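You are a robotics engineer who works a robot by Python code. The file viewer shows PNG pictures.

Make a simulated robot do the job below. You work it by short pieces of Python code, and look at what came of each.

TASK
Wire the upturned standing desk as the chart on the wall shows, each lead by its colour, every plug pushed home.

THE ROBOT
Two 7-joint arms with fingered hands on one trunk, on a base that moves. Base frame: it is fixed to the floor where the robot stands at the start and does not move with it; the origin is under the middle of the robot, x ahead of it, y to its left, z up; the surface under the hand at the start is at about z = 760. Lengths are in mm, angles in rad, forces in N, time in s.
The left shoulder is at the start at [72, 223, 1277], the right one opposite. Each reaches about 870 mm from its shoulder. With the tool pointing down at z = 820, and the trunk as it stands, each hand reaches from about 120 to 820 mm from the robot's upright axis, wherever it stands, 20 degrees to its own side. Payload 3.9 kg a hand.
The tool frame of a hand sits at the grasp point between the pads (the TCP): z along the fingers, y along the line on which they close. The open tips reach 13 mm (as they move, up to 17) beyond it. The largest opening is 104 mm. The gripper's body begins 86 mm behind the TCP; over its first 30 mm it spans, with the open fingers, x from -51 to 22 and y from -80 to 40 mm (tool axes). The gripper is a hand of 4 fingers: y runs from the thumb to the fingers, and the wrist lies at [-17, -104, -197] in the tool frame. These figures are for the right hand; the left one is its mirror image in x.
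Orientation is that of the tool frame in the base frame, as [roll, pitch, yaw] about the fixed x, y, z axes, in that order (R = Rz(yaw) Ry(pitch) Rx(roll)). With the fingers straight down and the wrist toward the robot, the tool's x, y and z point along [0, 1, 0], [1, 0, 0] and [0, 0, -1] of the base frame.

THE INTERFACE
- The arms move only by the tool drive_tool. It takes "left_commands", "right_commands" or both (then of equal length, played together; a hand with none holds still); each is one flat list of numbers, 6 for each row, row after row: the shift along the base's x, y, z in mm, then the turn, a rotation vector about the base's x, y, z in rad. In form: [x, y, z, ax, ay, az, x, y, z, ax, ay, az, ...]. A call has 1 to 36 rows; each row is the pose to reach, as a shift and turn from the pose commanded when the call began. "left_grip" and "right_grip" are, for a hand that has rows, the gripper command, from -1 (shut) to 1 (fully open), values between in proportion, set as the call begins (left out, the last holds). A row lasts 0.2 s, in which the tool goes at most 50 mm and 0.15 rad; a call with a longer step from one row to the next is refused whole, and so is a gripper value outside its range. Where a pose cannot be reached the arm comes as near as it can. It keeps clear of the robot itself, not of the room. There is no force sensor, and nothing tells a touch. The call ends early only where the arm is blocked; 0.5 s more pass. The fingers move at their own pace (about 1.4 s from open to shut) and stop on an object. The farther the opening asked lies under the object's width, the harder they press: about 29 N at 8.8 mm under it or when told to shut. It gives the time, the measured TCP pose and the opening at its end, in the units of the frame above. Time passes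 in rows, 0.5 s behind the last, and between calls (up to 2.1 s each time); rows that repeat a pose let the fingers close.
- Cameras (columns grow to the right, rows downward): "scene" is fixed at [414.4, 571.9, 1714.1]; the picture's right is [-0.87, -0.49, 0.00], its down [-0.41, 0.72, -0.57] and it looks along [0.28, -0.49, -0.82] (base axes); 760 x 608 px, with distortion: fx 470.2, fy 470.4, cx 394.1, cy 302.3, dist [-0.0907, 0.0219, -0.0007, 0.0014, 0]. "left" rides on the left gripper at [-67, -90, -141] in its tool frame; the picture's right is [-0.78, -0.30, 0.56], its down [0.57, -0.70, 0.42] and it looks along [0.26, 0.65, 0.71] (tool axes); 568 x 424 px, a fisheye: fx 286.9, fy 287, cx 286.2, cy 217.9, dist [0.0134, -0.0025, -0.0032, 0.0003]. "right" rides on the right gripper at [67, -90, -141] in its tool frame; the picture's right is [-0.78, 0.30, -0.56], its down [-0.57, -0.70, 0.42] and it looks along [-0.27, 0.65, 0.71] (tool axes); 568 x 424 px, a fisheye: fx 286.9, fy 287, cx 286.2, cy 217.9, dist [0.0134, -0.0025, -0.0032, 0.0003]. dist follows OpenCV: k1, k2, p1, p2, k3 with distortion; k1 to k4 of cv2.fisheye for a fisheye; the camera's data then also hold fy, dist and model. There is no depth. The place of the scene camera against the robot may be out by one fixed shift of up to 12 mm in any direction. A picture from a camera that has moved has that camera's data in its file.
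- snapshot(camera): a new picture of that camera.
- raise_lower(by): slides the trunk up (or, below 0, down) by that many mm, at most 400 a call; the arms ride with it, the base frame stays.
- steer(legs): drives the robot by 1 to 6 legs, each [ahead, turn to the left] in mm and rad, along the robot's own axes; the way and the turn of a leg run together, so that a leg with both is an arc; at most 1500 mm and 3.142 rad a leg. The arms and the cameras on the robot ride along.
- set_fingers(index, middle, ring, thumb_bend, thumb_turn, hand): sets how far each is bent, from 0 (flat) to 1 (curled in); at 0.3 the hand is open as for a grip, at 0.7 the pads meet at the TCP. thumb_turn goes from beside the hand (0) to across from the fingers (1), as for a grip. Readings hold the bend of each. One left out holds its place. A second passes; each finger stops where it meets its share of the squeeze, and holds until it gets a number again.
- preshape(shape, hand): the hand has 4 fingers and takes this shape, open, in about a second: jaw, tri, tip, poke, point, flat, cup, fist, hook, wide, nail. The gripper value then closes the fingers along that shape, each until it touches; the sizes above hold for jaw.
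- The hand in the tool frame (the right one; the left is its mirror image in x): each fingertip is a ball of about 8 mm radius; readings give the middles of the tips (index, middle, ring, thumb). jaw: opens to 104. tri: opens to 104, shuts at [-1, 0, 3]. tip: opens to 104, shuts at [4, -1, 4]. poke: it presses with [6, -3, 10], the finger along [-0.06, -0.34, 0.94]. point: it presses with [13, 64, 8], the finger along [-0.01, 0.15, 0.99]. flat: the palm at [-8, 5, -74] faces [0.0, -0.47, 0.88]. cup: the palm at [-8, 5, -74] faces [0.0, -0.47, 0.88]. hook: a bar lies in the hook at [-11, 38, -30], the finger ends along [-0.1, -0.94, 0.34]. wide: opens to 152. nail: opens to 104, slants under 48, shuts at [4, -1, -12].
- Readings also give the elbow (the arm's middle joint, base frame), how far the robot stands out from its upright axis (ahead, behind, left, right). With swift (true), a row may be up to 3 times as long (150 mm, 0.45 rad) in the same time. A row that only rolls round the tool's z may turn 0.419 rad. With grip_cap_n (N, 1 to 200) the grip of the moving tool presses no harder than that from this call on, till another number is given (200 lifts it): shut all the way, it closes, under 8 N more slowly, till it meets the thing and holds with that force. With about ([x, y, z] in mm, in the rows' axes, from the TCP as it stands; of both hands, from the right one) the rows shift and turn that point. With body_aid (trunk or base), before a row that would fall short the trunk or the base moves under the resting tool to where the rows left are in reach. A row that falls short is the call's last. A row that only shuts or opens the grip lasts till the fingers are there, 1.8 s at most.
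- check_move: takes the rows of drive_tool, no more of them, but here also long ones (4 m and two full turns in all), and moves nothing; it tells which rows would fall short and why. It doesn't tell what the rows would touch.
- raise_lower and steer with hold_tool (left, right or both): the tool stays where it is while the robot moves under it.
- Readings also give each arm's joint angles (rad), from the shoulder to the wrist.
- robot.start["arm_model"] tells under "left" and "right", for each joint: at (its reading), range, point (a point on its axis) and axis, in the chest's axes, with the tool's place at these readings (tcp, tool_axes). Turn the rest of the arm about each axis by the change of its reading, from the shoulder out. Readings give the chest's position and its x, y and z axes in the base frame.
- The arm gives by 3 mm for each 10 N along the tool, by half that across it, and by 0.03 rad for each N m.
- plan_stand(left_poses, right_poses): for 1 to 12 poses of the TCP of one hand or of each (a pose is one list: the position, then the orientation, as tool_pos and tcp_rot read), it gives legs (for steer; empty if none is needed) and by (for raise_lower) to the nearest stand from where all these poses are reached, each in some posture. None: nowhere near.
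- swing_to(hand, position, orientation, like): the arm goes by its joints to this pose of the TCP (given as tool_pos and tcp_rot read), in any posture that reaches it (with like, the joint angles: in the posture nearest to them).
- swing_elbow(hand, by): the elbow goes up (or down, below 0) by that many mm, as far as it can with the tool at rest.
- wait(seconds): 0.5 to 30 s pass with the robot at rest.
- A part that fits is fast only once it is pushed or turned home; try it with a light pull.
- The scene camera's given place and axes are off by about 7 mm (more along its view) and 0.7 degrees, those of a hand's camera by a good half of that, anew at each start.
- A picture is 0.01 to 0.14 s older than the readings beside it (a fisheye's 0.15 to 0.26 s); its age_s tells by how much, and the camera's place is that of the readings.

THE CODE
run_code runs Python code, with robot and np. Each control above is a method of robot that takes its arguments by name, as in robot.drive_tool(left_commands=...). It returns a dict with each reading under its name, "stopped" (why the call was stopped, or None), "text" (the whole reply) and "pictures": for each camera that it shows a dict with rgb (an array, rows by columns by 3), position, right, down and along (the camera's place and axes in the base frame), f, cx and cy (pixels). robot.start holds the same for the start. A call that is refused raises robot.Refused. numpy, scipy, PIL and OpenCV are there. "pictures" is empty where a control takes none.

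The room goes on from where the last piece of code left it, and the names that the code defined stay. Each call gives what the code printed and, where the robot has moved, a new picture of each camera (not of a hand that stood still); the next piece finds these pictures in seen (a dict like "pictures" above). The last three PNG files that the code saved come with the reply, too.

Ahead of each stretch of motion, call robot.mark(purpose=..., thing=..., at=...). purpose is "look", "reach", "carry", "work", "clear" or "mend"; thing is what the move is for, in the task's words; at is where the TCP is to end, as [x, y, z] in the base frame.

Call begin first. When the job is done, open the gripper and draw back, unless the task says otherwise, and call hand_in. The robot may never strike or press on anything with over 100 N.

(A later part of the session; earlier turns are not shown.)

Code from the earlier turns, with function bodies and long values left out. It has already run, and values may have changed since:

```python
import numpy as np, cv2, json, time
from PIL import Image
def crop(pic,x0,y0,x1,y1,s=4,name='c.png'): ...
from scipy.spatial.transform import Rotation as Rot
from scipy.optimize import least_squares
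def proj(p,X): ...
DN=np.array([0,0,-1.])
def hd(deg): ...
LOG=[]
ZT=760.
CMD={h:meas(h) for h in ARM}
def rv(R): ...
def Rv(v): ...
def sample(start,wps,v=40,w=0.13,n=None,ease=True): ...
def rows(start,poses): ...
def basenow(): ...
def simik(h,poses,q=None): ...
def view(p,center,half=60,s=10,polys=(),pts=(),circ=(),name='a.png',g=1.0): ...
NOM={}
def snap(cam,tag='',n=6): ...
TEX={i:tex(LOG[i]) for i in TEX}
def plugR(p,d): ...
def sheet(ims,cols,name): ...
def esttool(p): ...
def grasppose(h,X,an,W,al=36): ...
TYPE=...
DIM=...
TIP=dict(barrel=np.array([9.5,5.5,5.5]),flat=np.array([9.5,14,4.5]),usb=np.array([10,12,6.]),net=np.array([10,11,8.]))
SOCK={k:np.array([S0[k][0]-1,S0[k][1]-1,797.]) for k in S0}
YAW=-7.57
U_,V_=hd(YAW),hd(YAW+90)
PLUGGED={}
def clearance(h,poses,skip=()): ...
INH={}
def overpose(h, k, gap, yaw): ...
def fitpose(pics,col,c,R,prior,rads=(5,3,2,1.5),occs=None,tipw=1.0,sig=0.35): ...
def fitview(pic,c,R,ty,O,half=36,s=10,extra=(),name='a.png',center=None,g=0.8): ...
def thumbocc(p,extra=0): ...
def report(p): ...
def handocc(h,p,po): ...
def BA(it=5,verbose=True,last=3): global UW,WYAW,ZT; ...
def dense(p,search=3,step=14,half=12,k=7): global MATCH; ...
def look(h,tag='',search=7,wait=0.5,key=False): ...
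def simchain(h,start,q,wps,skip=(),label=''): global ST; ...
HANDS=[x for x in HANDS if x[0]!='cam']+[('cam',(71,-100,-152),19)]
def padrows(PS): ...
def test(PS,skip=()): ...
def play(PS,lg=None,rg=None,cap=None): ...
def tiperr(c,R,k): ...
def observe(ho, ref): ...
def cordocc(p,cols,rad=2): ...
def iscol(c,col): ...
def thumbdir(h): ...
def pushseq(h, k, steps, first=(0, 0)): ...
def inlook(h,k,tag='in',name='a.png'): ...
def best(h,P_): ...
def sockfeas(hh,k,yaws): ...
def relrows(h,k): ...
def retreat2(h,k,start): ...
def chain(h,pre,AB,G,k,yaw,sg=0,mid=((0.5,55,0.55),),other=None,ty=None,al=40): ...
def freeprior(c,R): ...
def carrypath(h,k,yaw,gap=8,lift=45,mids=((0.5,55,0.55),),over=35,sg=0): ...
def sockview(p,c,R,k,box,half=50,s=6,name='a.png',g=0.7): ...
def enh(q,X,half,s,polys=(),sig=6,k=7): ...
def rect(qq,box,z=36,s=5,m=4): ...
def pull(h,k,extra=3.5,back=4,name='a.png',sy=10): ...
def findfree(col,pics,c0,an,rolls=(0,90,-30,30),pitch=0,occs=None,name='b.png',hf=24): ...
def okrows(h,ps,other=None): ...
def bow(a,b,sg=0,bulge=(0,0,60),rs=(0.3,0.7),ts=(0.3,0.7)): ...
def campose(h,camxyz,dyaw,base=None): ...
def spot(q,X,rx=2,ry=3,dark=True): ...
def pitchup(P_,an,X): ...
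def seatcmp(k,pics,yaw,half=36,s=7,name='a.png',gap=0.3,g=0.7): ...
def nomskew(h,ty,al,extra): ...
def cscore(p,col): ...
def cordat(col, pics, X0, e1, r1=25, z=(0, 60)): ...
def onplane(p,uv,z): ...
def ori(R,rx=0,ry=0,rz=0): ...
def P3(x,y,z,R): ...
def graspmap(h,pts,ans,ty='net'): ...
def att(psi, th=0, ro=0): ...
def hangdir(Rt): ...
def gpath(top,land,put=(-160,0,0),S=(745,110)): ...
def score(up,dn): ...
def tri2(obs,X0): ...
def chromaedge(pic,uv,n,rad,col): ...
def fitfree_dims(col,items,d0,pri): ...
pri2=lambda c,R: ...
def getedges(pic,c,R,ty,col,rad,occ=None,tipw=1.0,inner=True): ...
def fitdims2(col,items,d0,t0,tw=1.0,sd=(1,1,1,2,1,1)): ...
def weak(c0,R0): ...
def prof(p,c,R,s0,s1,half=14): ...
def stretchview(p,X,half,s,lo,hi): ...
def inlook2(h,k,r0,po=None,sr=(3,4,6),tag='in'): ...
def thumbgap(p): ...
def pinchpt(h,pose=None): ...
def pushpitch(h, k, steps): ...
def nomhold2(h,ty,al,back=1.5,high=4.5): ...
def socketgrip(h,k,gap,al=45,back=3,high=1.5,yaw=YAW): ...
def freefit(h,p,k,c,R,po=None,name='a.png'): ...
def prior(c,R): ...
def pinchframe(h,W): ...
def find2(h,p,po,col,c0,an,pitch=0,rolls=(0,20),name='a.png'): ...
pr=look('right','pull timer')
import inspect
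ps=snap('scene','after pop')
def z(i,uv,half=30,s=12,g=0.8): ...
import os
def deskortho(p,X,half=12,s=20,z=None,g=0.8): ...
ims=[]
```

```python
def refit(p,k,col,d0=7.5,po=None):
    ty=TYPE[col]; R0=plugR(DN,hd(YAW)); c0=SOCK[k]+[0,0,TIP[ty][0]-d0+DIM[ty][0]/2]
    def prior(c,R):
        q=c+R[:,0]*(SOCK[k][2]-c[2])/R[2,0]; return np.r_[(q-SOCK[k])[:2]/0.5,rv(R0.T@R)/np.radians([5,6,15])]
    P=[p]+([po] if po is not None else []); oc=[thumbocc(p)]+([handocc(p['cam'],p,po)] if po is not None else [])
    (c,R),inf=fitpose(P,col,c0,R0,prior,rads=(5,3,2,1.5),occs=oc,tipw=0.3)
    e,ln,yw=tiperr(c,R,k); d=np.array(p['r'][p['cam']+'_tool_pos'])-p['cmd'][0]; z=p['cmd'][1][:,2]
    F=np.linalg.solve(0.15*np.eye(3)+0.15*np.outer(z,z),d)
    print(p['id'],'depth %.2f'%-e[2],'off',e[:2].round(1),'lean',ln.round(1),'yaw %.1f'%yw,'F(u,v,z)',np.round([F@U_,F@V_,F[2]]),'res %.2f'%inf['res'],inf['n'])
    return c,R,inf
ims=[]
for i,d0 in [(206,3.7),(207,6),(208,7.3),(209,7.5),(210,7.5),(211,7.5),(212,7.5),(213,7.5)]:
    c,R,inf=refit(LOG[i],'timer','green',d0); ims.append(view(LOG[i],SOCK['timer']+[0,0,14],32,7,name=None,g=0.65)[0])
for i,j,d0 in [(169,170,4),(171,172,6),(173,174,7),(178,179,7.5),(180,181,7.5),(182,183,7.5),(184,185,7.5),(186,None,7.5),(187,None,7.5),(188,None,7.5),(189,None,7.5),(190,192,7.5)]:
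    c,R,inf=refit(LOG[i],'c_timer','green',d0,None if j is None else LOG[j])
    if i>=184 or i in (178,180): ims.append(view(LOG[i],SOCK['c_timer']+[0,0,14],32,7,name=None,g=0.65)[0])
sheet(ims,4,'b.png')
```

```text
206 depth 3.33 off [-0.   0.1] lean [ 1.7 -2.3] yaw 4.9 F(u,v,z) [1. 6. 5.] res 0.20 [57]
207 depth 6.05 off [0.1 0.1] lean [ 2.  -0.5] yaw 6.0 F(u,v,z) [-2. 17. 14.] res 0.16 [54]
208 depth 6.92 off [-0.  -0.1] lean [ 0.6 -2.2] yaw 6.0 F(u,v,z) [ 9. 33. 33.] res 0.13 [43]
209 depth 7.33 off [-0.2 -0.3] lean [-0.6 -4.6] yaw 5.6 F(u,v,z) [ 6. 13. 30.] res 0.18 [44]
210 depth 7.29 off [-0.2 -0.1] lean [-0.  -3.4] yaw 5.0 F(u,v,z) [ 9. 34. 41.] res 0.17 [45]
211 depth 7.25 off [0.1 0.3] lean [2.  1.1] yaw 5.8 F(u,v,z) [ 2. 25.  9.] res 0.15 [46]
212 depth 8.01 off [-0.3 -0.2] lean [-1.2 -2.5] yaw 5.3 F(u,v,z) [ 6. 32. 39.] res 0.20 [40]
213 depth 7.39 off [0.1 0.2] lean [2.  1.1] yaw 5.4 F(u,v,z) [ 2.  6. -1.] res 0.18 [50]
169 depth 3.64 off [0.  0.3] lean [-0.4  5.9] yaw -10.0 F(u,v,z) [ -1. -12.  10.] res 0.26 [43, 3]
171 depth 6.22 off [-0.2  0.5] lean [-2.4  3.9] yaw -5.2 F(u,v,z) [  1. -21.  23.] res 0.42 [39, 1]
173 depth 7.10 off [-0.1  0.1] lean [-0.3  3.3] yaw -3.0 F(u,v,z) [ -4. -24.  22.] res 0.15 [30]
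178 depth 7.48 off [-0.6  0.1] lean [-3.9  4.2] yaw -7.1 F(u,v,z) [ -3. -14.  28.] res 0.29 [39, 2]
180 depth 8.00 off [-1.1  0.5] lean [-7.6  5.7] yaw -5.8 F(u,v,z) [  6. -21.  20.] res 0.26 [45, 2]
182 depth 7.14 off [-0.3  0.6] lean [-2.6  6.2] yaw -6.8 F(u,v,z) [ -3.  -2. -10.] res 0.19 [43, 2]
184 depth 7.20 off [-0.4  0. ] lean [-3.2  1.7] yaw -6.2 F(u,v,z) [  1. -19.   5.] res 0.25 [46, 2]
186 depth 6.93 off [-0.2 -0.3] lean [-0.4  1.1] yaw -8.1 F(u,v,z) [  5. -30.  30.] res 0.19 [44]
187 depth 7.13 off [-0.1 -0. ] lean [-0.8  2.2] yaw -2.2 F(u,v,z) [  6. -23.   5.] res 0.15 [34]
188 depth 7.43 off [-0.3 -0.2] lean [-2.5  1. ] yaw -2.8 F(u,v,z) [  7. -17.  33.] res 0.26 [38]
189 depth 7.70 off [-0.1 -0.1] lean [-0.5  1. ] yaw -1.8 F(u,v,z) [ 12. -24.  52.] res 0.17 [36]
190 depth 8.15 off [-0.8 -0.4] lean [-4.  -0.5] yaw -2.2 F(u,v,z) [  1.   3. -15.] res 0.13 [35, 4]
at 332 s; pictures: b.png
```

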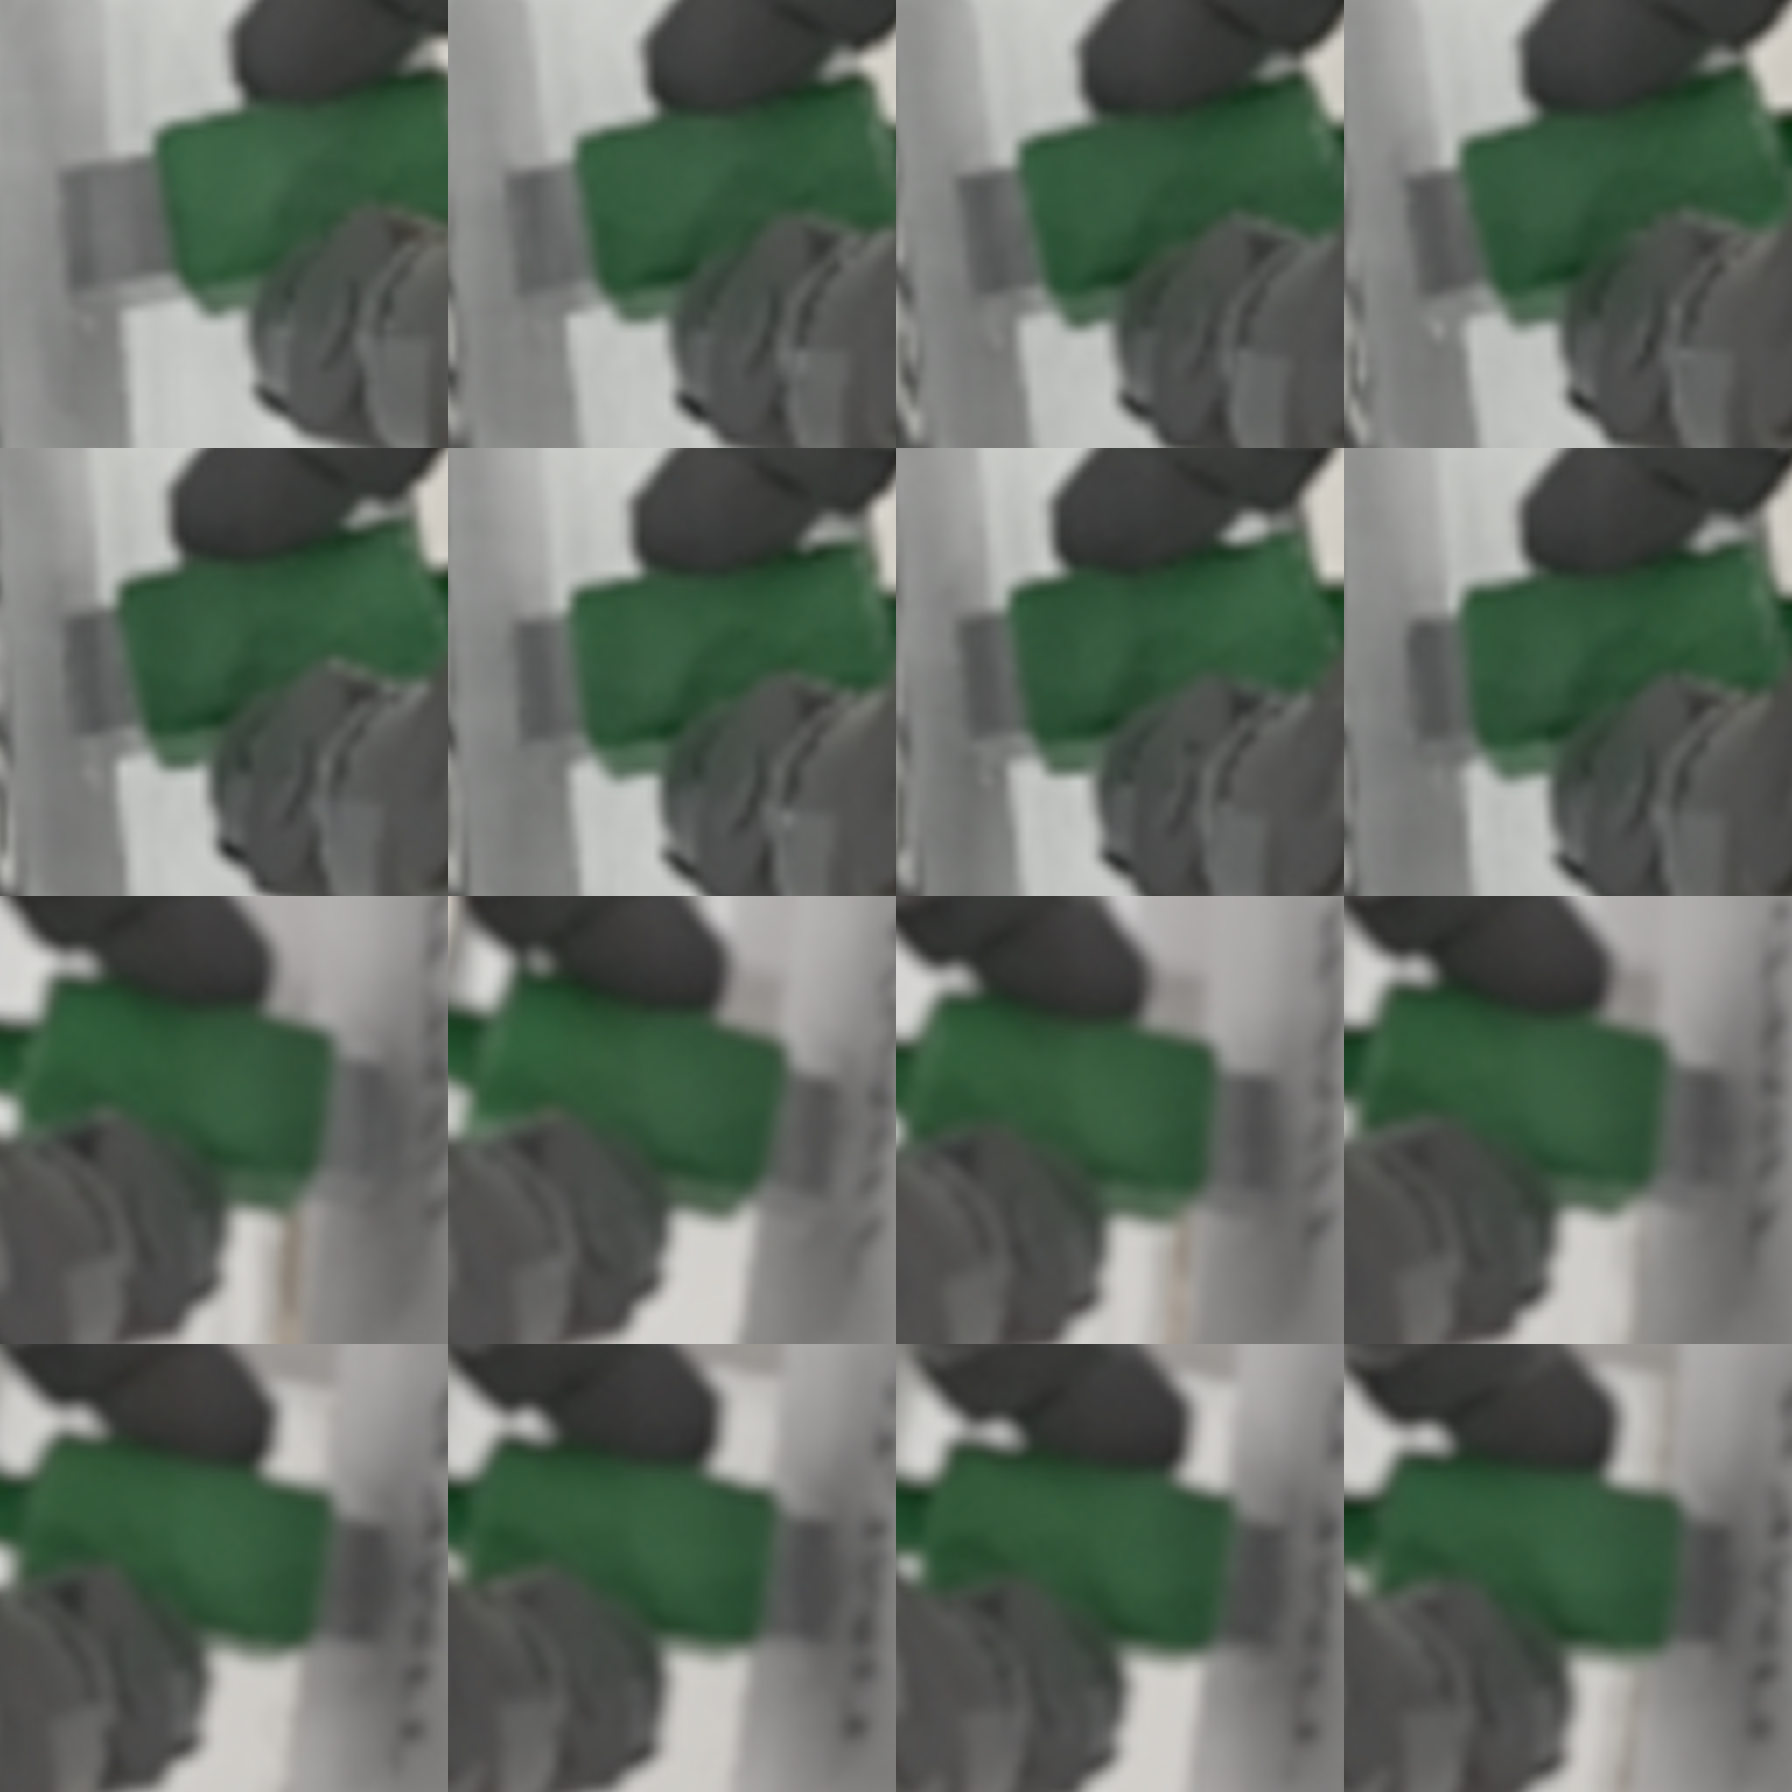

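```python
from scipy.spatial.transform import Rotation as RR_
def row(p):
    h=p['cam']; r=p['r']; Rm=RR_.from_euler('xyz',r[h+'_tcp_rot']).as_matrix(); t=np.array(r[h+'_tool_pos']); d=t-p['cmd'][0]; w=rv(Rm@p['cmd'][1].T)
    T=np.array(r[h+'_fingertips'])[[0,3]]; te,Re=esttool(p); B=np.array([U_,V_,[0,0,1.]])
    print(p['id'],'d',(B@d).round(1),'rot mrad',(B@w*1000).round(0),'cam-vs-reading d',(B@(te-t)).round(1),'rot',(B@rv(Re@Rm.T)*1000).round(0),'tips(tool→desk axes)',(T@Rm.T@B.T).round(1).tolist(),'bend',np.round(r[h+'_bend'],2).tolist() if not isinstance(r[h+'_bend'],dict) else r[h+'_bend'])
for i in list(range(204,214))+[165,167,169,171,173,177,178,180,182,184,186,187,188,189,190]: row(LOG[i])
```

```text
204 d [ 0.   1.8 -1.2] rot mrad [ 3.  4. -1.] cam-vs-reading d [-0.1 -0.5  1. ] rot [-0.  1.  1.] tips(tool→desk axes) [[1.6, 13.3, -5.2], [1.1, -14.2, -4.5]] bend [0.67, 1.0, 1.0, 0.66, 1.0]
205 d [ 0.6  1.4 -0.3] rot mrad [-5.  0. -3.] cam-vs-reading d [ 0.2 -0.3 -0. ] rot [ 0. -2.  1.] tips(tool→desk axes) [[1.7, 13.6, -4.2], [0.7, -13.8, -5.6]] bend [0.67, 1.0, 1.0, 0.66, 1.0]
206 d [-0.2  0.9  1. ] rot mrad [ 3.  2. -2.] cam-vs-reading d [0.4 1.  0. ] rot [-0. -2.  1.] tips(tool→desk axes) [[1.7, 13.6, -4.1], [2.3, -12.1, -3.7]] bend [0.66, 1.0, 1.0, 0.68, 1.0]
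207 d [-1.3  2.4  2.9] rot mrad [ 4. -3.  2.] cam-vs-reading d [ 0.7  0.2 -0.1] rot [ 1. -1.  1.] tips(tool→desk axes) [[1.7, 14.9, -2.8], [2.7, -11.7, -2.3]] bend [0.65, 1.0, 1.0, 0.68, 1.0]
208 d [0.2 4.8 5.8] rot mrad [ 1. -3.  4.] cam-vs-reading d [-1.2 -1.1  0.2] rot [-2. -2.  1.] tips(tool→desk axes) [[1.7, 15.0, -2.6], [2.6, -10.8, -2.8]] bend [0.65, 1.0, 1.0, 0.68, 1.0]
209 d [-0.6  1.6  5.8] rot mrad [-3. -4.  3.] cam-vs-reading d [ 0.2 -0.  -0.2] rot [ 0. -1. -0.] tips(tool→desk axes) [[1.7, 15.0, -2.7], [2.8, -10.7, -1.9]] bend [0.65, 1.0, 1.0, 0.68, 1.0]
210 d [-0.6  4.8  7.8] rot mrad [ 3. -4.  8.] cam-vs-reading d [ 0.1  0.3 -1. ] rot [ 2. -1.  2.] tips(tool→desk axes) [[1.9, 14.8, -3.4], [2.7, -10.8, -1.4]] bend [0.65, 1.0, 1.0, 0.68, 1.0]
211 d [0.1 3.7 1.6] rot mrad [5. 5. 3.] cam-vs-reading d [-0.1 -0.3 -0.7] rot [-1. -2. -0.] tips(tool→desk axes) [[1.9, 14.8, -3.3], [1.7, -11.4, -2.0]] bend [0.64, 1.0, 1.0, 0.68, 1.0]
212 d [-1.   4.6  7.4] rot mrad [ 7. -4.  3.] cam-vs-reading d [-0.4  0.6  0.6] rot [-0. -1.  2.] tips(tool→desk axes) [[1.7, 15.6, -3.4], [3.0, -9.7, -1.7]] bend [0.64, 1.0, 1.0, 0.68, 1.0]
213 d [ 0.7  0.9 -0.4] rot mrad [-0.  4. -1.] cam-vs-reading d [-0.4  0.9 -1.3] rot [1. 2. 2.] tips(tool→desk axes) [[1.5, 14.2, -3.8], [2.4, -11.7, -1.8]] bend [0.65, 1.0, 1.0, 0.68, 1.0]
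165 d [ 0.6 -0.5  0.6] rot mrad [-4. -1. -5.] cam-vs-reading d [-1.1  0.8 -0.6] rot [2. 1. 1.] tips(tool→desk axes) [[3.4, -12.3, -3.4], [-0.8, 13.9, -5.1]] bend [0.67, 1.0, 1.0, 0.69, 1.0]
167 d [-0.1  1.2  0.5] rot mrad [2. 5. 1.] cam-vs-reading d [-0.2 -0.3  0.1] rot [-1. -1.  2.] tips(tool→desk axes) [[2.8, -12.3, -4.0], [0.9, 14.2, -4.1]] bend [0.67, 1.0, 1.0, 0.69, 1.0]
169 d [-0.9 -1.7  2.1] rot mrad [-3. -1. -0.] cam-vs-reading d [-0.4  0.4 -0.3] rot [-0. -0.  0.] tips(tool→desk axes) [[2.7, -12.5, -3.3], [2.6, 13.7, -0.0]] bend [0.67, 1.0, 1.0, 0.68, 1.0]
171 d [-1.3 -3.   4.8] rot mrad [-5. -7. -5.] cam-vs-reading d [-1.   0.4 -0.8] rot [-2.  0. -2.] tips(tool→desk axes) [[3.4, -12.6, -2.0], [3.6, 13.2, -0.4]] bend [0.67, 1.0, 1.0, 0.68, 1.0]
173 d [-2.4 -3.5  5.4] rot mrad [-11.  -8.  -8.] cam-vs-reading d [0.7 0.3 1. ] rot [-0.  2.  0.] tips(tool→desk axes) [[3.8, -12.4, -2.6], [2.3, 12.7, 0.3]] bend [0.67, 1.0, 1.0, 0.69, 1.0]
177 d [-1.4  1.4 -0. ] rot mrad [-4.  0.  1.] cam-vs-reading d [ 0.2 -0.9  0.2] rot [1. 2. 0.] tips(tool→desk axes) [[-0.9, -11.5, -6.4], [1.0, 12.7, -3.7]] bend [0.68, 0.98, 1.0, 0.65, 1.0]
178 d [-2.7 -1.7  6.4] rot mrad [-9. -2.  1.] cam-vs-reading d [-0.6  1.   0.3] rot [ 1. -1. -1.] tips(tool→desk axes) [[0.1, -14.2, -4.8], [2.3, 10.6, -0.6]] bend [0.66, 1.0, 1.0, 0.65, 1.0]
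180 d [ 0.1 -3.   3.8] rot mrad [-5. -2. -6.] cam-vs-reading d [-0.8  1.   0.1] rot [1. 1. 0.] tips(tool→desk axes) [[0.7, -14.5, -3.6], [2.1, 11.6, -0.3]] bend [0.66, 1.0, 1.0, 0.65, 1.0]
182 d [ 0.1 -0.3 -2. ] rot mrad [-9.  4. -5.] cam-vs-reading d [-0.3  0.4 -0.3] rot [1. 2. 1.] tips(tool→desk axes) [[0.7, -14.2, -4.5], [1.9, 10.1, -1.4]] bend [0.66, 1.0, 1.0, 0.65, 1.0]
184 d [ 0.1 -2.9  0.8] rot mrad [-11.   2.  -9.] cam-vs-reading d [-0.9  0.2 -0.7] rot [-0.  1.  1.] tips(tool→desk axes) [[0.7, -14.2, -4.5], [2.0, 10.0, -1.4]] bend [0.66, 1.0, 1.0, 0.65, 1.0]
186 d [-0.8 -4.3  6. ] rot mrad [-16.  -3. -10.] cam-vs-reading d [-0.6  0.4  0.8] rot [-0. -0.  0.] tips(tool→desk axes) [[0.7, -15.3, -4.5], [1.5, 11.9, 0.1]] bend [0.66, 1.0, 1.0, 0.65, 1.0]
187 d [ 0.7 -3.5  0.8] rot mrad [-12.   2. -11.] cam-vs-reading d [-1.4  0.2  1.5] rot [-0.  1.  1.] tips(tool→desk axes) [[3.9, -12.9, -4.8], [0.8, 12.4, -0.4]] bend [0.67, 1.0, 1.0, 0.65, 1.0]
188 d [-1.1 -2.7  6.9] rot mrad [-11.  -1.  -9.] cam-vs-reading d [-0.9  0.1  0.4] rot [ 1. -1.  2.] tips(tool→desk axes) [[3.4, -13.3, -5.0], [0.1, 13.7, -1.4]] bend [0.66, 1.0, 1.0, 0.67, 1.0]
189 d [-1.3 -3.9 10.8] rot mrad [-8. -5. -6.] cam-vs-reading d [-1.2  1.3 -0.5] rot [-0. -0. -1.] tips(tool→desk axes) [[3.8, -12.5, -5.1], [0.9, 14.3, -0.4]] bend [0.65, 1.0, 1.0, 0.67, 1.0]
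190 d [ 1.4  0.5 -3.5] rot mrad [-4.  9. -3.] cam-vs-reading d [-1.1  0.1  1.6] rot [0. 0. 0.] tips(tool→desk axes) [[3.8, -12.5, -5.2], [-0.6, 13.7, -2.2]] bend [0.65, 1.0, 1.0, 0.67, 1.0]
at 332 s; pictures: none, as the robot has not moved
```

```python
PLUGGED.pop('c_timer',None)
pl=snap('left','now'); 
X,res=tri2([(pr,(143.5,161)),(ps,(381.5,232))],[860,-140,803]); print(X,res,X[2]-ZT)
print(onplane(pr,(143.5,161),ZT+36+6.4),onplane(pr,(149,130),ZT+36+6.4),onplane(pr,(140,190),ZT+36+6.4))
print(onplane(ps,(381.5,232),ZT+36+6.4),onplane(ps,(379,239),ZT+36+6.4))
crop(ps,350,160,420,260,10,'a.png')
Image.fromarray(pl['rgb']).resize((1136,848),Image.LANCZOS).save('b.png')
```

```text
[ 851.3 -145.   805.6] 0.29 45.455089327452015
[ 854.951 -141.979  802.545] [ 850.525 -115.087  802.545] [ 859.483 -164.424  802.545]
[ 853.619 -148.024  802.545] [ 846.694 -123.764  802.545]
at 332 s; pictures: a.png, b.png
```

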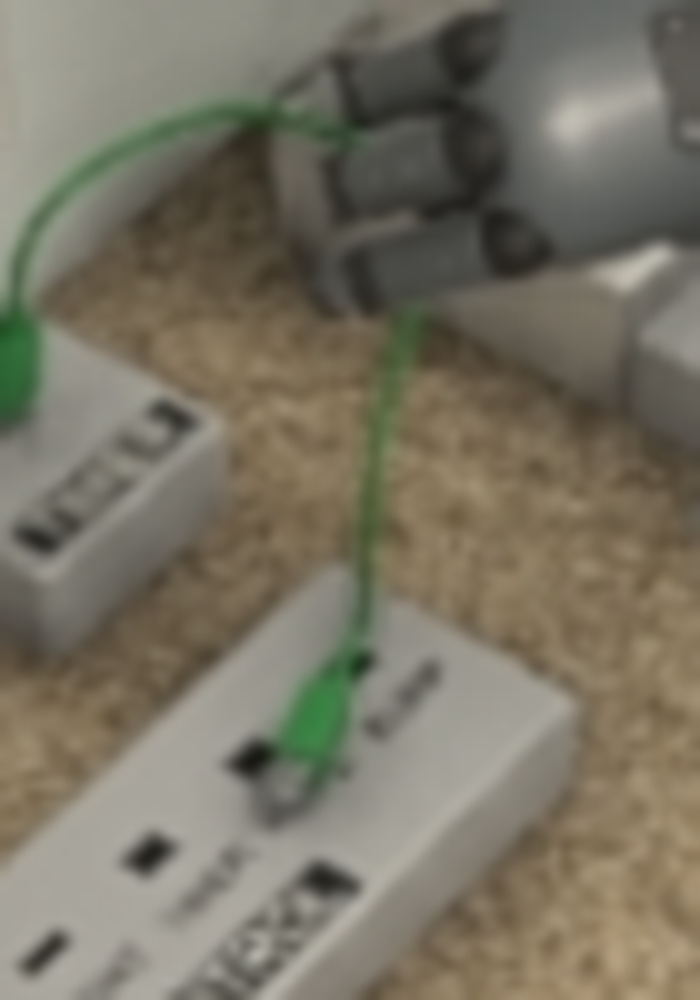

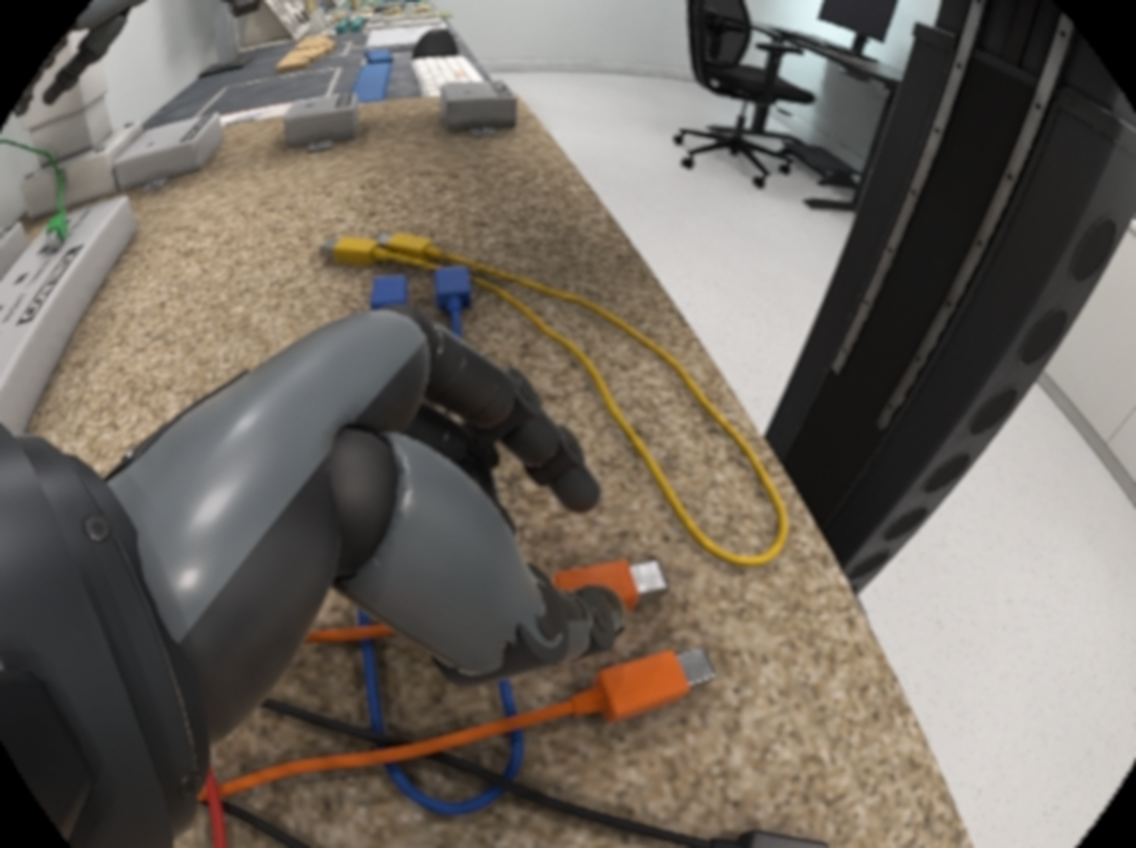

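```python
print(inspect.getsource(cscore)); 
dense(pl,search=5,step=14,half=12,k=6); BA(it=2,verbose=0); report(pl); TEX.pop(pl['id'],None)
cG,RG=findfree('green',[pr,ps,pl],np.array([853,-143,803.5]),102,rolls=(0,30,-30,60,90),name='b.png')
```

```text
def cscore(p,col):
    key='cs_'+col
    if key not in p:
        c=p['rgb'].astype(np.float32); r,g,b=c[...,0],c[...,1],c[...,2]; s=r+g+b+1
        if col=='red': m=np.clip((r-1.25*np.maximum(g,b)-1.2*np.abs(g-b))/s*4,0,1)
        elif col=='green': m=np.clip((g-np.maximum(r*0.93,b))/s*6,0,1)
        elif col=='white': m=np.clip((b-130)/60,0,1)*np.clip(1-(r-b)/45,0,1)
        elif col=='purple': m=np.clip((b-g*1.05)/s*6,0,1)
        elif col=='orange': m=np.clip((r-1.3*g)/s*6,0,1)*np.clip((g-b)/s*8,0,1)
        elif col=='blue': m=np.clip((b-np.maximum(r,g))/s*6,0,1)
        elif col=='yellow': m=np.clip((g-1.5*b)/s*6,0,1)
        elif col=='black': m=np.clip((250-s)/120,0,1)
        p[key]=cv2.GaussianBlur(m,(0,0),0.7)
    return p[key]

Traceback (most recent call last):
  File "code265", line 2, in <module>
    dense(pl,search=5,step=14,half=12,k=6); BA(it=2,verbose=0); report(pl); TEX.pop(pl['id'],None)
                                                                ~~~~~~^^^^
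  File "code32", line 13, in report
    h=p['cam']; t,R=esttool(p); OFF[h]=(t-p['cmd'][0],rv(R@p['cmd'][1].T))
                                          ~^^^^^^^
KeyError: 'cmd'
at 332 s; pictures: none, as the robot has not moved
```

```python
pl['cmd']=CMD['left']; pl['key']=False; report(pl); TEX.pop(pl['id'],None)
cG,RG=findfree('green',[pr,ps,pl],np.array([853,-143,803.5]),102,rolls=(0,30,-30,60,90),name='b.png')
from scipy.interpolate import BSpline,splprep,splev
def cordfit(col,pics,init,fix=(0,-1),thr=0.25,w=0.6,name='a.png',n=90,sm=0.05):
    init=np.array(init,float); m=len(init); kn=np.r_[[0]*3,np.linspace(0,1,m-2),[1]*3]; Bm=BSpline.design_matrix(np.linspace(0,1,n),kn,3).toarray()
    DT=[cv2.distanceTransform((cscore(p,col)<thr).astype(np.uint8),cv2.DIST_L2,5) for p in pics]
    from scipy.ndimage import map_coordinates
    def res(x,cl):
        C=x.reshape(-1,3); X=Bm@C; out=[]
        for p,d in zip(pics,DT):
            uv=proj(p,X); v=map_coordinates(d,[uv[:,1],uv[:,0]],order=1,mode='constant',cval=cl); out.append(cl*np.tanh(v/cl))
        return np.r_[np.concatenate(out),(C[list(fix)]-init[list(fix)]).ravel()*3,np.diff(C,2,axis=0).ravel()*sm,(C-init).ravel()*0.02]
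    x=init.ravel()
    for cl in (25,10,4): x=least_squares(res,x,args=(cl,),diff_step=None,x_scale=5,max_nfev=60).x
    X=Bm@x.reshape(-1,3); ims=[]
    for p in pics:
        im=cv2.resize(p['rgb'],None,fx=2,fy=2,interpolation=cv2.INTER_CUBIC)
        for q in proj(p,X[::2]): cv2.circle(im,(int(q[0]*2+1),int(q[1]*2+1)),1,(255,0,255),-1)
        uv=proj(p,X)*2; lo=np.clip(uv.min(0)-40,0,None).astype(int); hi=np.minimum(uv.max(0)+40,im.shape[1::-1]).astype(int); c_=im[lo[1]:hi[1],lo[0]:hi[0]]
        ims.append(cv2.resize(c_,(int(c_.shape[1]*600/c_.shape[0]),600)))
    if name: Image.fromarray(np.hstack(ims)).save(name)
    print('length %.0f'%np.linalg.norm(np.diff(X,axis=0),axis=1).sum()); print((X[::8]-[0,0,ZT]).round().tolist()); return X
T0=SOCK['timer']+[0,0,33]
XG=cordfit('green',[pr,ps,pl],[cG-RG[:,0]*14,(865,-195,808),(885,-250,812),(915,-310,825),(945,-335,850),(970,-300,880),(985,-245,890),(992,-210,870),T0])
```

```text
view 216 now n [263, 227, 148, 125, 152, 86] res 0.28 ZT 760.15 dp [ 0.08   0.185  0.19   1.03  -1.436  0.552] est-cmd [-0.373 -0.066  1.64 ] [1.644 2.65  5.474] read-cmd [ 0.597 -0.155  1.495]
green 0 [ 852.8 -143.3  804.6] h 44.5 yaw 109.0 pitch 4.6 roll 1.6 res 0.33 [116, 16, 7]
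green 30 [ 852.9 -143.4  804.6] h 44.4 yaw 108.5 pitch 4.3 roll 1.5 res 0.26 [117, 16, 24]
green -30 [ 853.4 -142.6  803.9] h 43.7 yaw 105.2 pitch 2.2 roll -30.0 res 0.17 [87, 14, 19]
green 60 [ 853.8 -142.9  803.6] h 43.5 yaw 99.3 pitch -1.9 roll 71.2 res 0.21 [94, 18, 21]
green 90 [ 853.3 -142.9  804.2] h 44.0 yaw 106.7 pitch 2.8 roll 98.6 res 0.24 [110, 15, 21]
length 397
[[857.0, -156.0, 43.0], [882.0, -216.0, 31.0], [902.0, -265.0, 24.0], [916.0, -306.0, 31.0], [926.0, -327.0, 48.0], [934.0, -325.0, 69.0], [939.0, -310.0, 87.0], [941.0, -293.0, 99.0], [947.0, -277.0, 111.0], [958.0, -257.0, 119.0], [971.0, -226.0, 113.0], [990.0, -207.0, 76.0]]
at 332 s; pictures: b.png, a.png
```

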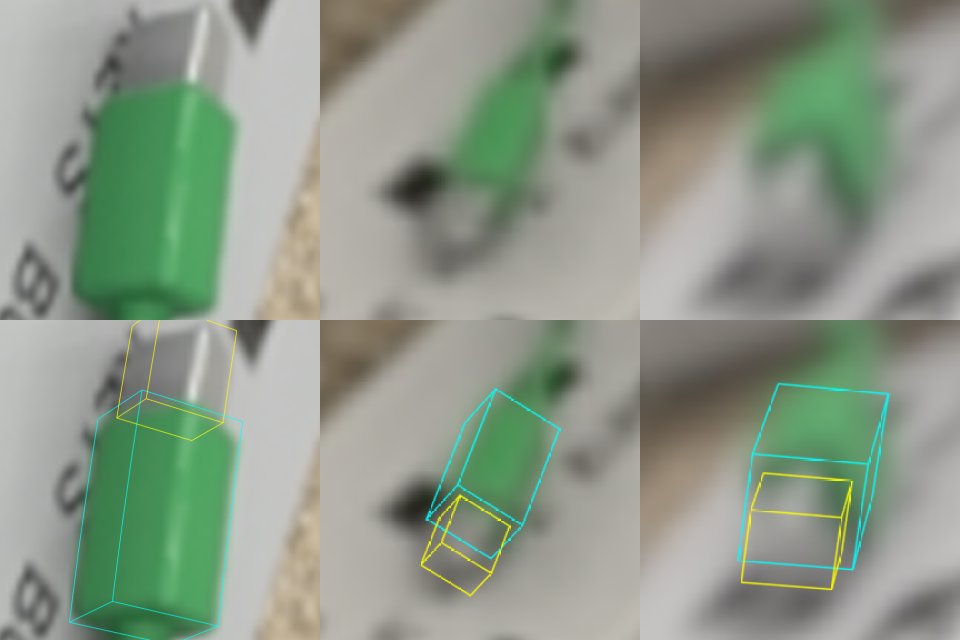

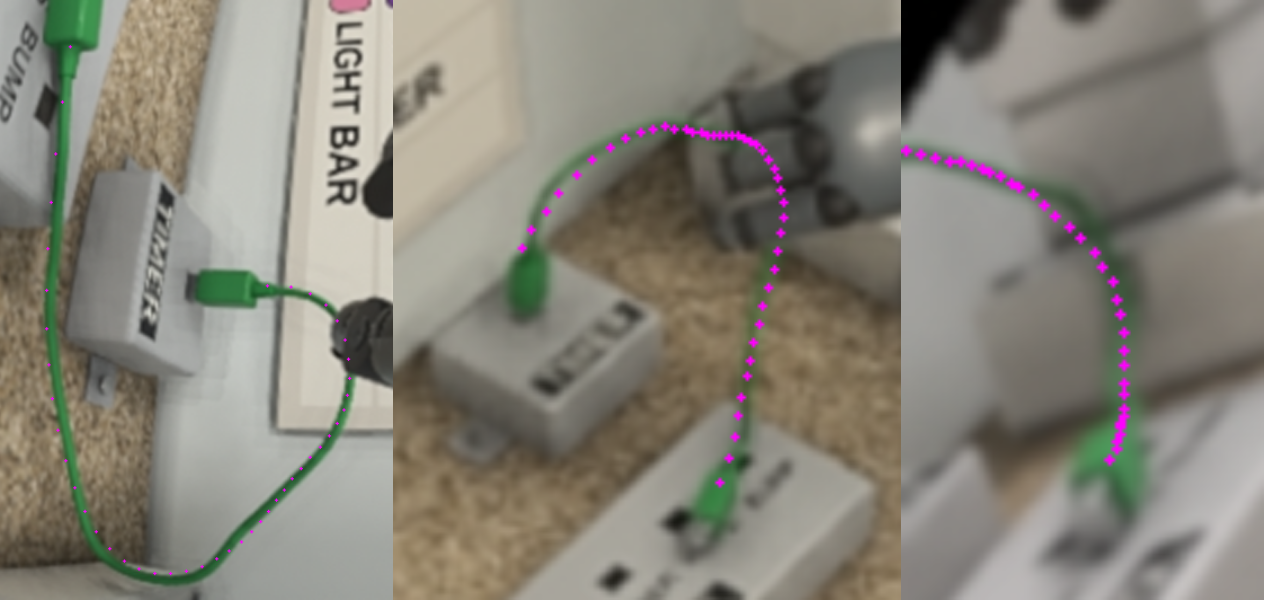

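```python
cG,RG=findfree('green',[pr,ps,pl],np.array([853.3,-143,804.2]),106,rolls=(95,105),name='b.png')
b=basenow()
sockfeas('right','c_timer',(-97.6,-7.6,82.4)); sockfeas('left','c_timer',(-97.6,-7.6,82.4))
def gw(h,c,an,W,al=40,hz=9.,back=1.5,side=0):
    G=grasppose(h,[c[0]-back*hd(an)[0],c[1]-back*hd(an)[1],ZT+hz],an,W,al); return (G[0]+side*hd(an+90),G[1])
for al in (32,41):
    G=gw('right',cG,106,12.8,al,45.5); print(al,G[0],best('right',G))
print(HANDS)
```

```text
green 95 [ 853.3 -143.   804.2] h 44.0 yaw 106.4 pitch 2.6 roll 98.7 res 0.22 [110, 15, 21]
green 105 [ 854.  -142.8  803.6] h 43.5 yaw 99.5 pitch -2.1 roll 97.2 res 0.22 [112, 15, 19]
c_timer right [(-97.6, 0.35), (-7.6, 1.04), (82.4, None)]
c_timer left [(-97.6, None), (-7.6, 0.81), (82.4, None)]
32 [ 856.033 -149.377  806.458] (0.97, [0.6, 0.7, -0.7, 1.5, 1.1, -0.9, 0.7])
41 [ 856.049 -149.434  805.599] (1.06, [0.5, 0.7, -0.6, 1.5, 1.2, -0.9, 0.6])
[('palm', (-13, -15, -100), 38), ('palm2', (-13, -50, -125), 42), ('flange', (-17, -71, -152), 50), ('wrist', (-17, -104, -197), 58), ('thumbbase', (6, -50, -75), 20), ('thumbIP', (0, -35, -25), 12), ('idxPIP', (10, 42, -32), 10), ('idxDIP', (9, 28, -10), 8), ('ringPIP', (-32, 25, -36), 10), ('midPIP', (-11, 26, -32), 10), ('ringK', (-35, 25, -78), 12), ('idxK', (12, 28, -76), 12), ('cam', (71, -100, -152), 19)]
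at 332 s; pictures: b.png
```

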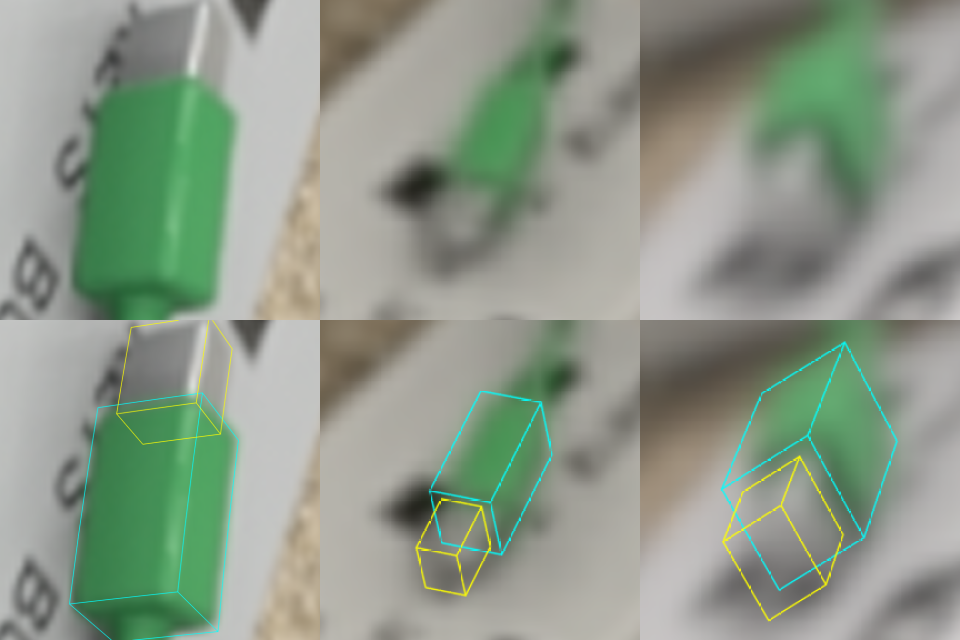

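```python
DIM['nets']=np.array([DIM['net'][0],DIM['net'][2],DIM['net'][1]]); TIP['nets']=np.array([TIP['net'][0],TIP['net'][2],TIP['net'][1]])
print(DIM['net'],TIP['net'],type(TIP['net']))
def cordclear(h,poses,X):
    s=np.array([1 if h=='right' else -1,1,1]); out={}
    for n,(p,R) in enumerate(poses):
        for nm,c_,r_ in HANDS+[('idx',(8,20,4),8),('thumb',(0,-20,2),9)]:
            d=np.linalg.norm(X-(p+R@(np.array(c_)*s)),axis=1).min()-r_
            if d<out.get(nm,(1e9,))[0]: out[nm]=(round(float(d)),n)
    print(' cord clearance',sorted(out.items(),key=lambda t:t[1][0])[:5])
cG=np.array([853.3,-143,804.2]); G=gw('right',cG,105,12.8,38,45.5); H=(G[0]+[0,0,24],G[1])
wps=bow(CMD['right'],H,bulge=(-10,10,15))+[H]
PS={'right':sample(CMD['right'],wps)}
print(np.degrees(np.linalg.norm(rv(H[1]@CMD['right'][1].T))))
test(PS); cordclear('right',PS['right'],XG[6:])
```

```text
[27.2 15.  12.8] [13.1 11.5  8.5] <class 'numpy.ndarray'>
105.29934274182001
right
 clear: [('ringPIP', (29.0, 'control', 15)), ('idxDIP', (34.4, 'control', 15)), ('midPIP', (38.1, 'control', 15)), ('thumbIP', (47.1, 'control', 15)), ('idxPIP', (50.3, 'control', 15))]
 ik: maxerr 0.0 0.000 minmargin 0.47 qend [ 1.405  1.011 -2.098  1.431  0.225  0.219  2.424] elbow [ 507. -373. 1197.]
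  16 rows; every row is in reach
 cord clearance [('ringPIP', (32, 15)), ('midPIP', (46, 15)), ('idxDIP', (62, 15)), ('idx', (62, 15)), ('ringK', (64, 15))]
at 332 s; pictures: scene
```

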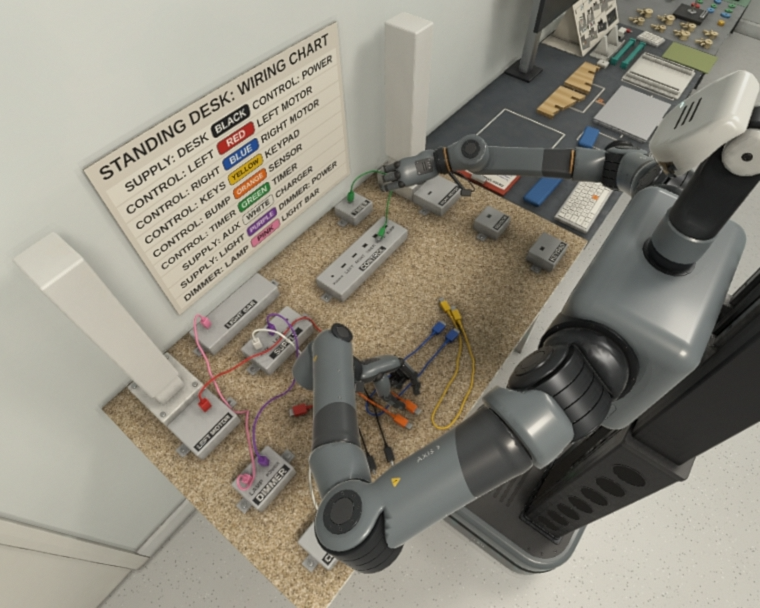

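```python
sv=INH.get('right'); INH['right']=nomhold2('right','nets',38,1.5,2)
O8=overpose('right','c_timer',8,YAW-90); Oin=overpose('right','c_timer',-20,YAW-90); L=(G[0]+[0,0,30],G[1])
mid=bow(L,O8,bulge=(0,0,15))
seq=sample(CMD['right'],wps,n=10,ease=False)+[G,L]+sample(L,mid+[O8],n=10,ease=False)+[Oin]
print(okrows('right',seq)); 
IK=simik('right',seq)
for i in (9,12,15,18,21,22): print(i,IK[i][0].round(2),round(IK[i][1],1),round(IK[i][3],2),IK[i][4].round())
print(O8[0],'wrist',O8[0]+O8[1]@[-17,-104,-197],'cam',O8[0]+O8[1]@NOM['right'][0]); clearance('right',seq)
print('left wrist',CMD['left'][0]+CMD['left'][1]@[17,-104,-197],ST['left_elbow'],'left cam',pl['position'])
print(robot.check_move(right_commands=rows(CMD['right'],seq))['text'][:900])
```

```text
(True, 'every row is in reach\nright')
9 [ 1.33  1.02 -1.99  1.37 -0.07  0.26  2.65] 0.0 0.35 [ 500. -379. 1182.]
12 [ 1.61  0.96 -2.29  1.52  0.15  0.07  2.59] 0.0 0.28 [ 521. -352. 1239.]
15 [ 1.82  0.76 -2.31  1.74  0.88 -0.61  1.97] 0.0 0.26 [ 553. -288. 1282.]
18 [ 1.66  0.51 -2.08  1.57  0.93 -1.27  1.77] 0.0 0.49 [ 583. -231. 1225.]
21 [ 1.47  0.08 -2.1   1.04  0.88 -1.66  1.55] 0.0 0.35 [ 581. -132. 1133.]
22 [ 1.37  0.03 -2.08  0.91  0.81 -1.63  1.52] 0.0 0.37 [ 571. -124. 1102.]
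[871.997 -89.751 837.824] wrist [781.448  85.682 942.409] cam [824.313  83.595 849.963]
 clear: [('ringPIP', (5.0, 'control', 10)), ('thumbIP', (7.3, 'control', 22)), ('idxDIP', (10.4, 'control', 10)), ('midPIP', (14.1, 'control', 10)), ('thumbbase', (21.4, 'control', 22))]
 ik: maxerr 0.0 0.000 minmargin 0.08 qend [ 1.372  0.03  -2.083  0.911  0.806 -1.635  1.52 ] elbow [ 571. -124. 1102.]
left wrist [724.86  303.137 935.625] [484.9, 510.7, 1096.3] left cam [622.495 298.886 950.196]
every row is in reach
right fingertips at the last pose, as now bent (base frame): [[894.0, -93.0, 807.0], [867.0, -58.0, 846.0], [857.0, -61.0, 863.0], [852.0, -85.0, 802.0]]
at 332 s; pictures: scene
```

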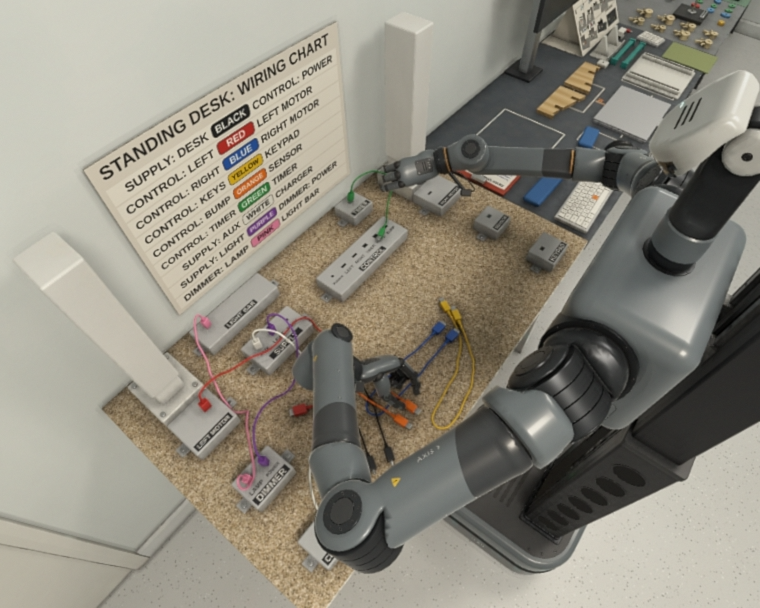

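```python
robot.mark(purpose='mend',thing='green plug that came out of CONTROL: TIMER',at=G[0].tolist())
r=play(PS)
p=look('right','at green mend')
TYPE['green']='nets'
R0=plugR(hd(106)+[0,0,0.04],DN)@Rv(np.radians([8,0,0]))
pri=lambda c,R: np.r_[(c-cG)/np.array([4,4,1.5]),rv(R0.T@R)/np.array([0.3,0.1,0.2])]
(c,R),inf=fitpose([p,pr],'green',cG,R0,pri,rads=(6,4,3,2,1.5),tipw=0.3,occs=[thumbocc(p),thumbocc(pr)])
def prn(c,R): print((c-[0,0,ZT]).round(1),'yaw %.1f pitch %.1f roll %.1f'%(np.degrees(np.arctan2(R[1,0],R[0,0])),np.degrees(np.arcsin(R[2,0])),np.degrees(np.arctan2(-R[2,1],-R[2,2]))))
prn(c,R); print(inf['res'],inf['n'])
t,Rt=esttool(p); T=t+np.array(p['r']['right_fingertips'])@Rt.T; print(((T[[0,3]]-c)@R).round(1).tolist())
fitview(p,c,R,'nets',inf['O'][0][1],45,7,name='a.png',g=0.8)
```

```text
right t 335.0 pos [ 855.8 -148.8  829. ] err [ 0.5  0.9 -0.9] [-0.003  0.006  0.004] open 25.6 tips [9.3, 18.9, 3.7] [0.4, -22.4, 3.2] q [1.14, 1.03, -1.68, 1.27, -0.6, 0.38, 3.03] elbow [484.0, -386.0, 1151.0]
view 217 at green mend n [72, 71, 74, 74, 80, 72, 14, 7, 22, 20] res 0.12 ZT 760.14 dp [-0.636  0.041  0.175  0.399  0.898  1.385] est-cmd [-0.013  0.514 -0.186] [-1.635  1.673  1.202] read-cmd [ 0.635  0.803 -0.486]
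[ 854.7 -142.3   42.8] yaw 101.6 pitch -0.5 roll -18.0
0.1507910406666826 [51, 94]
[[-1.9, 27.1, -18.7], [0.2, -12.4, -33.6]]
at 336 s; pictures: scene, right, a.png
```

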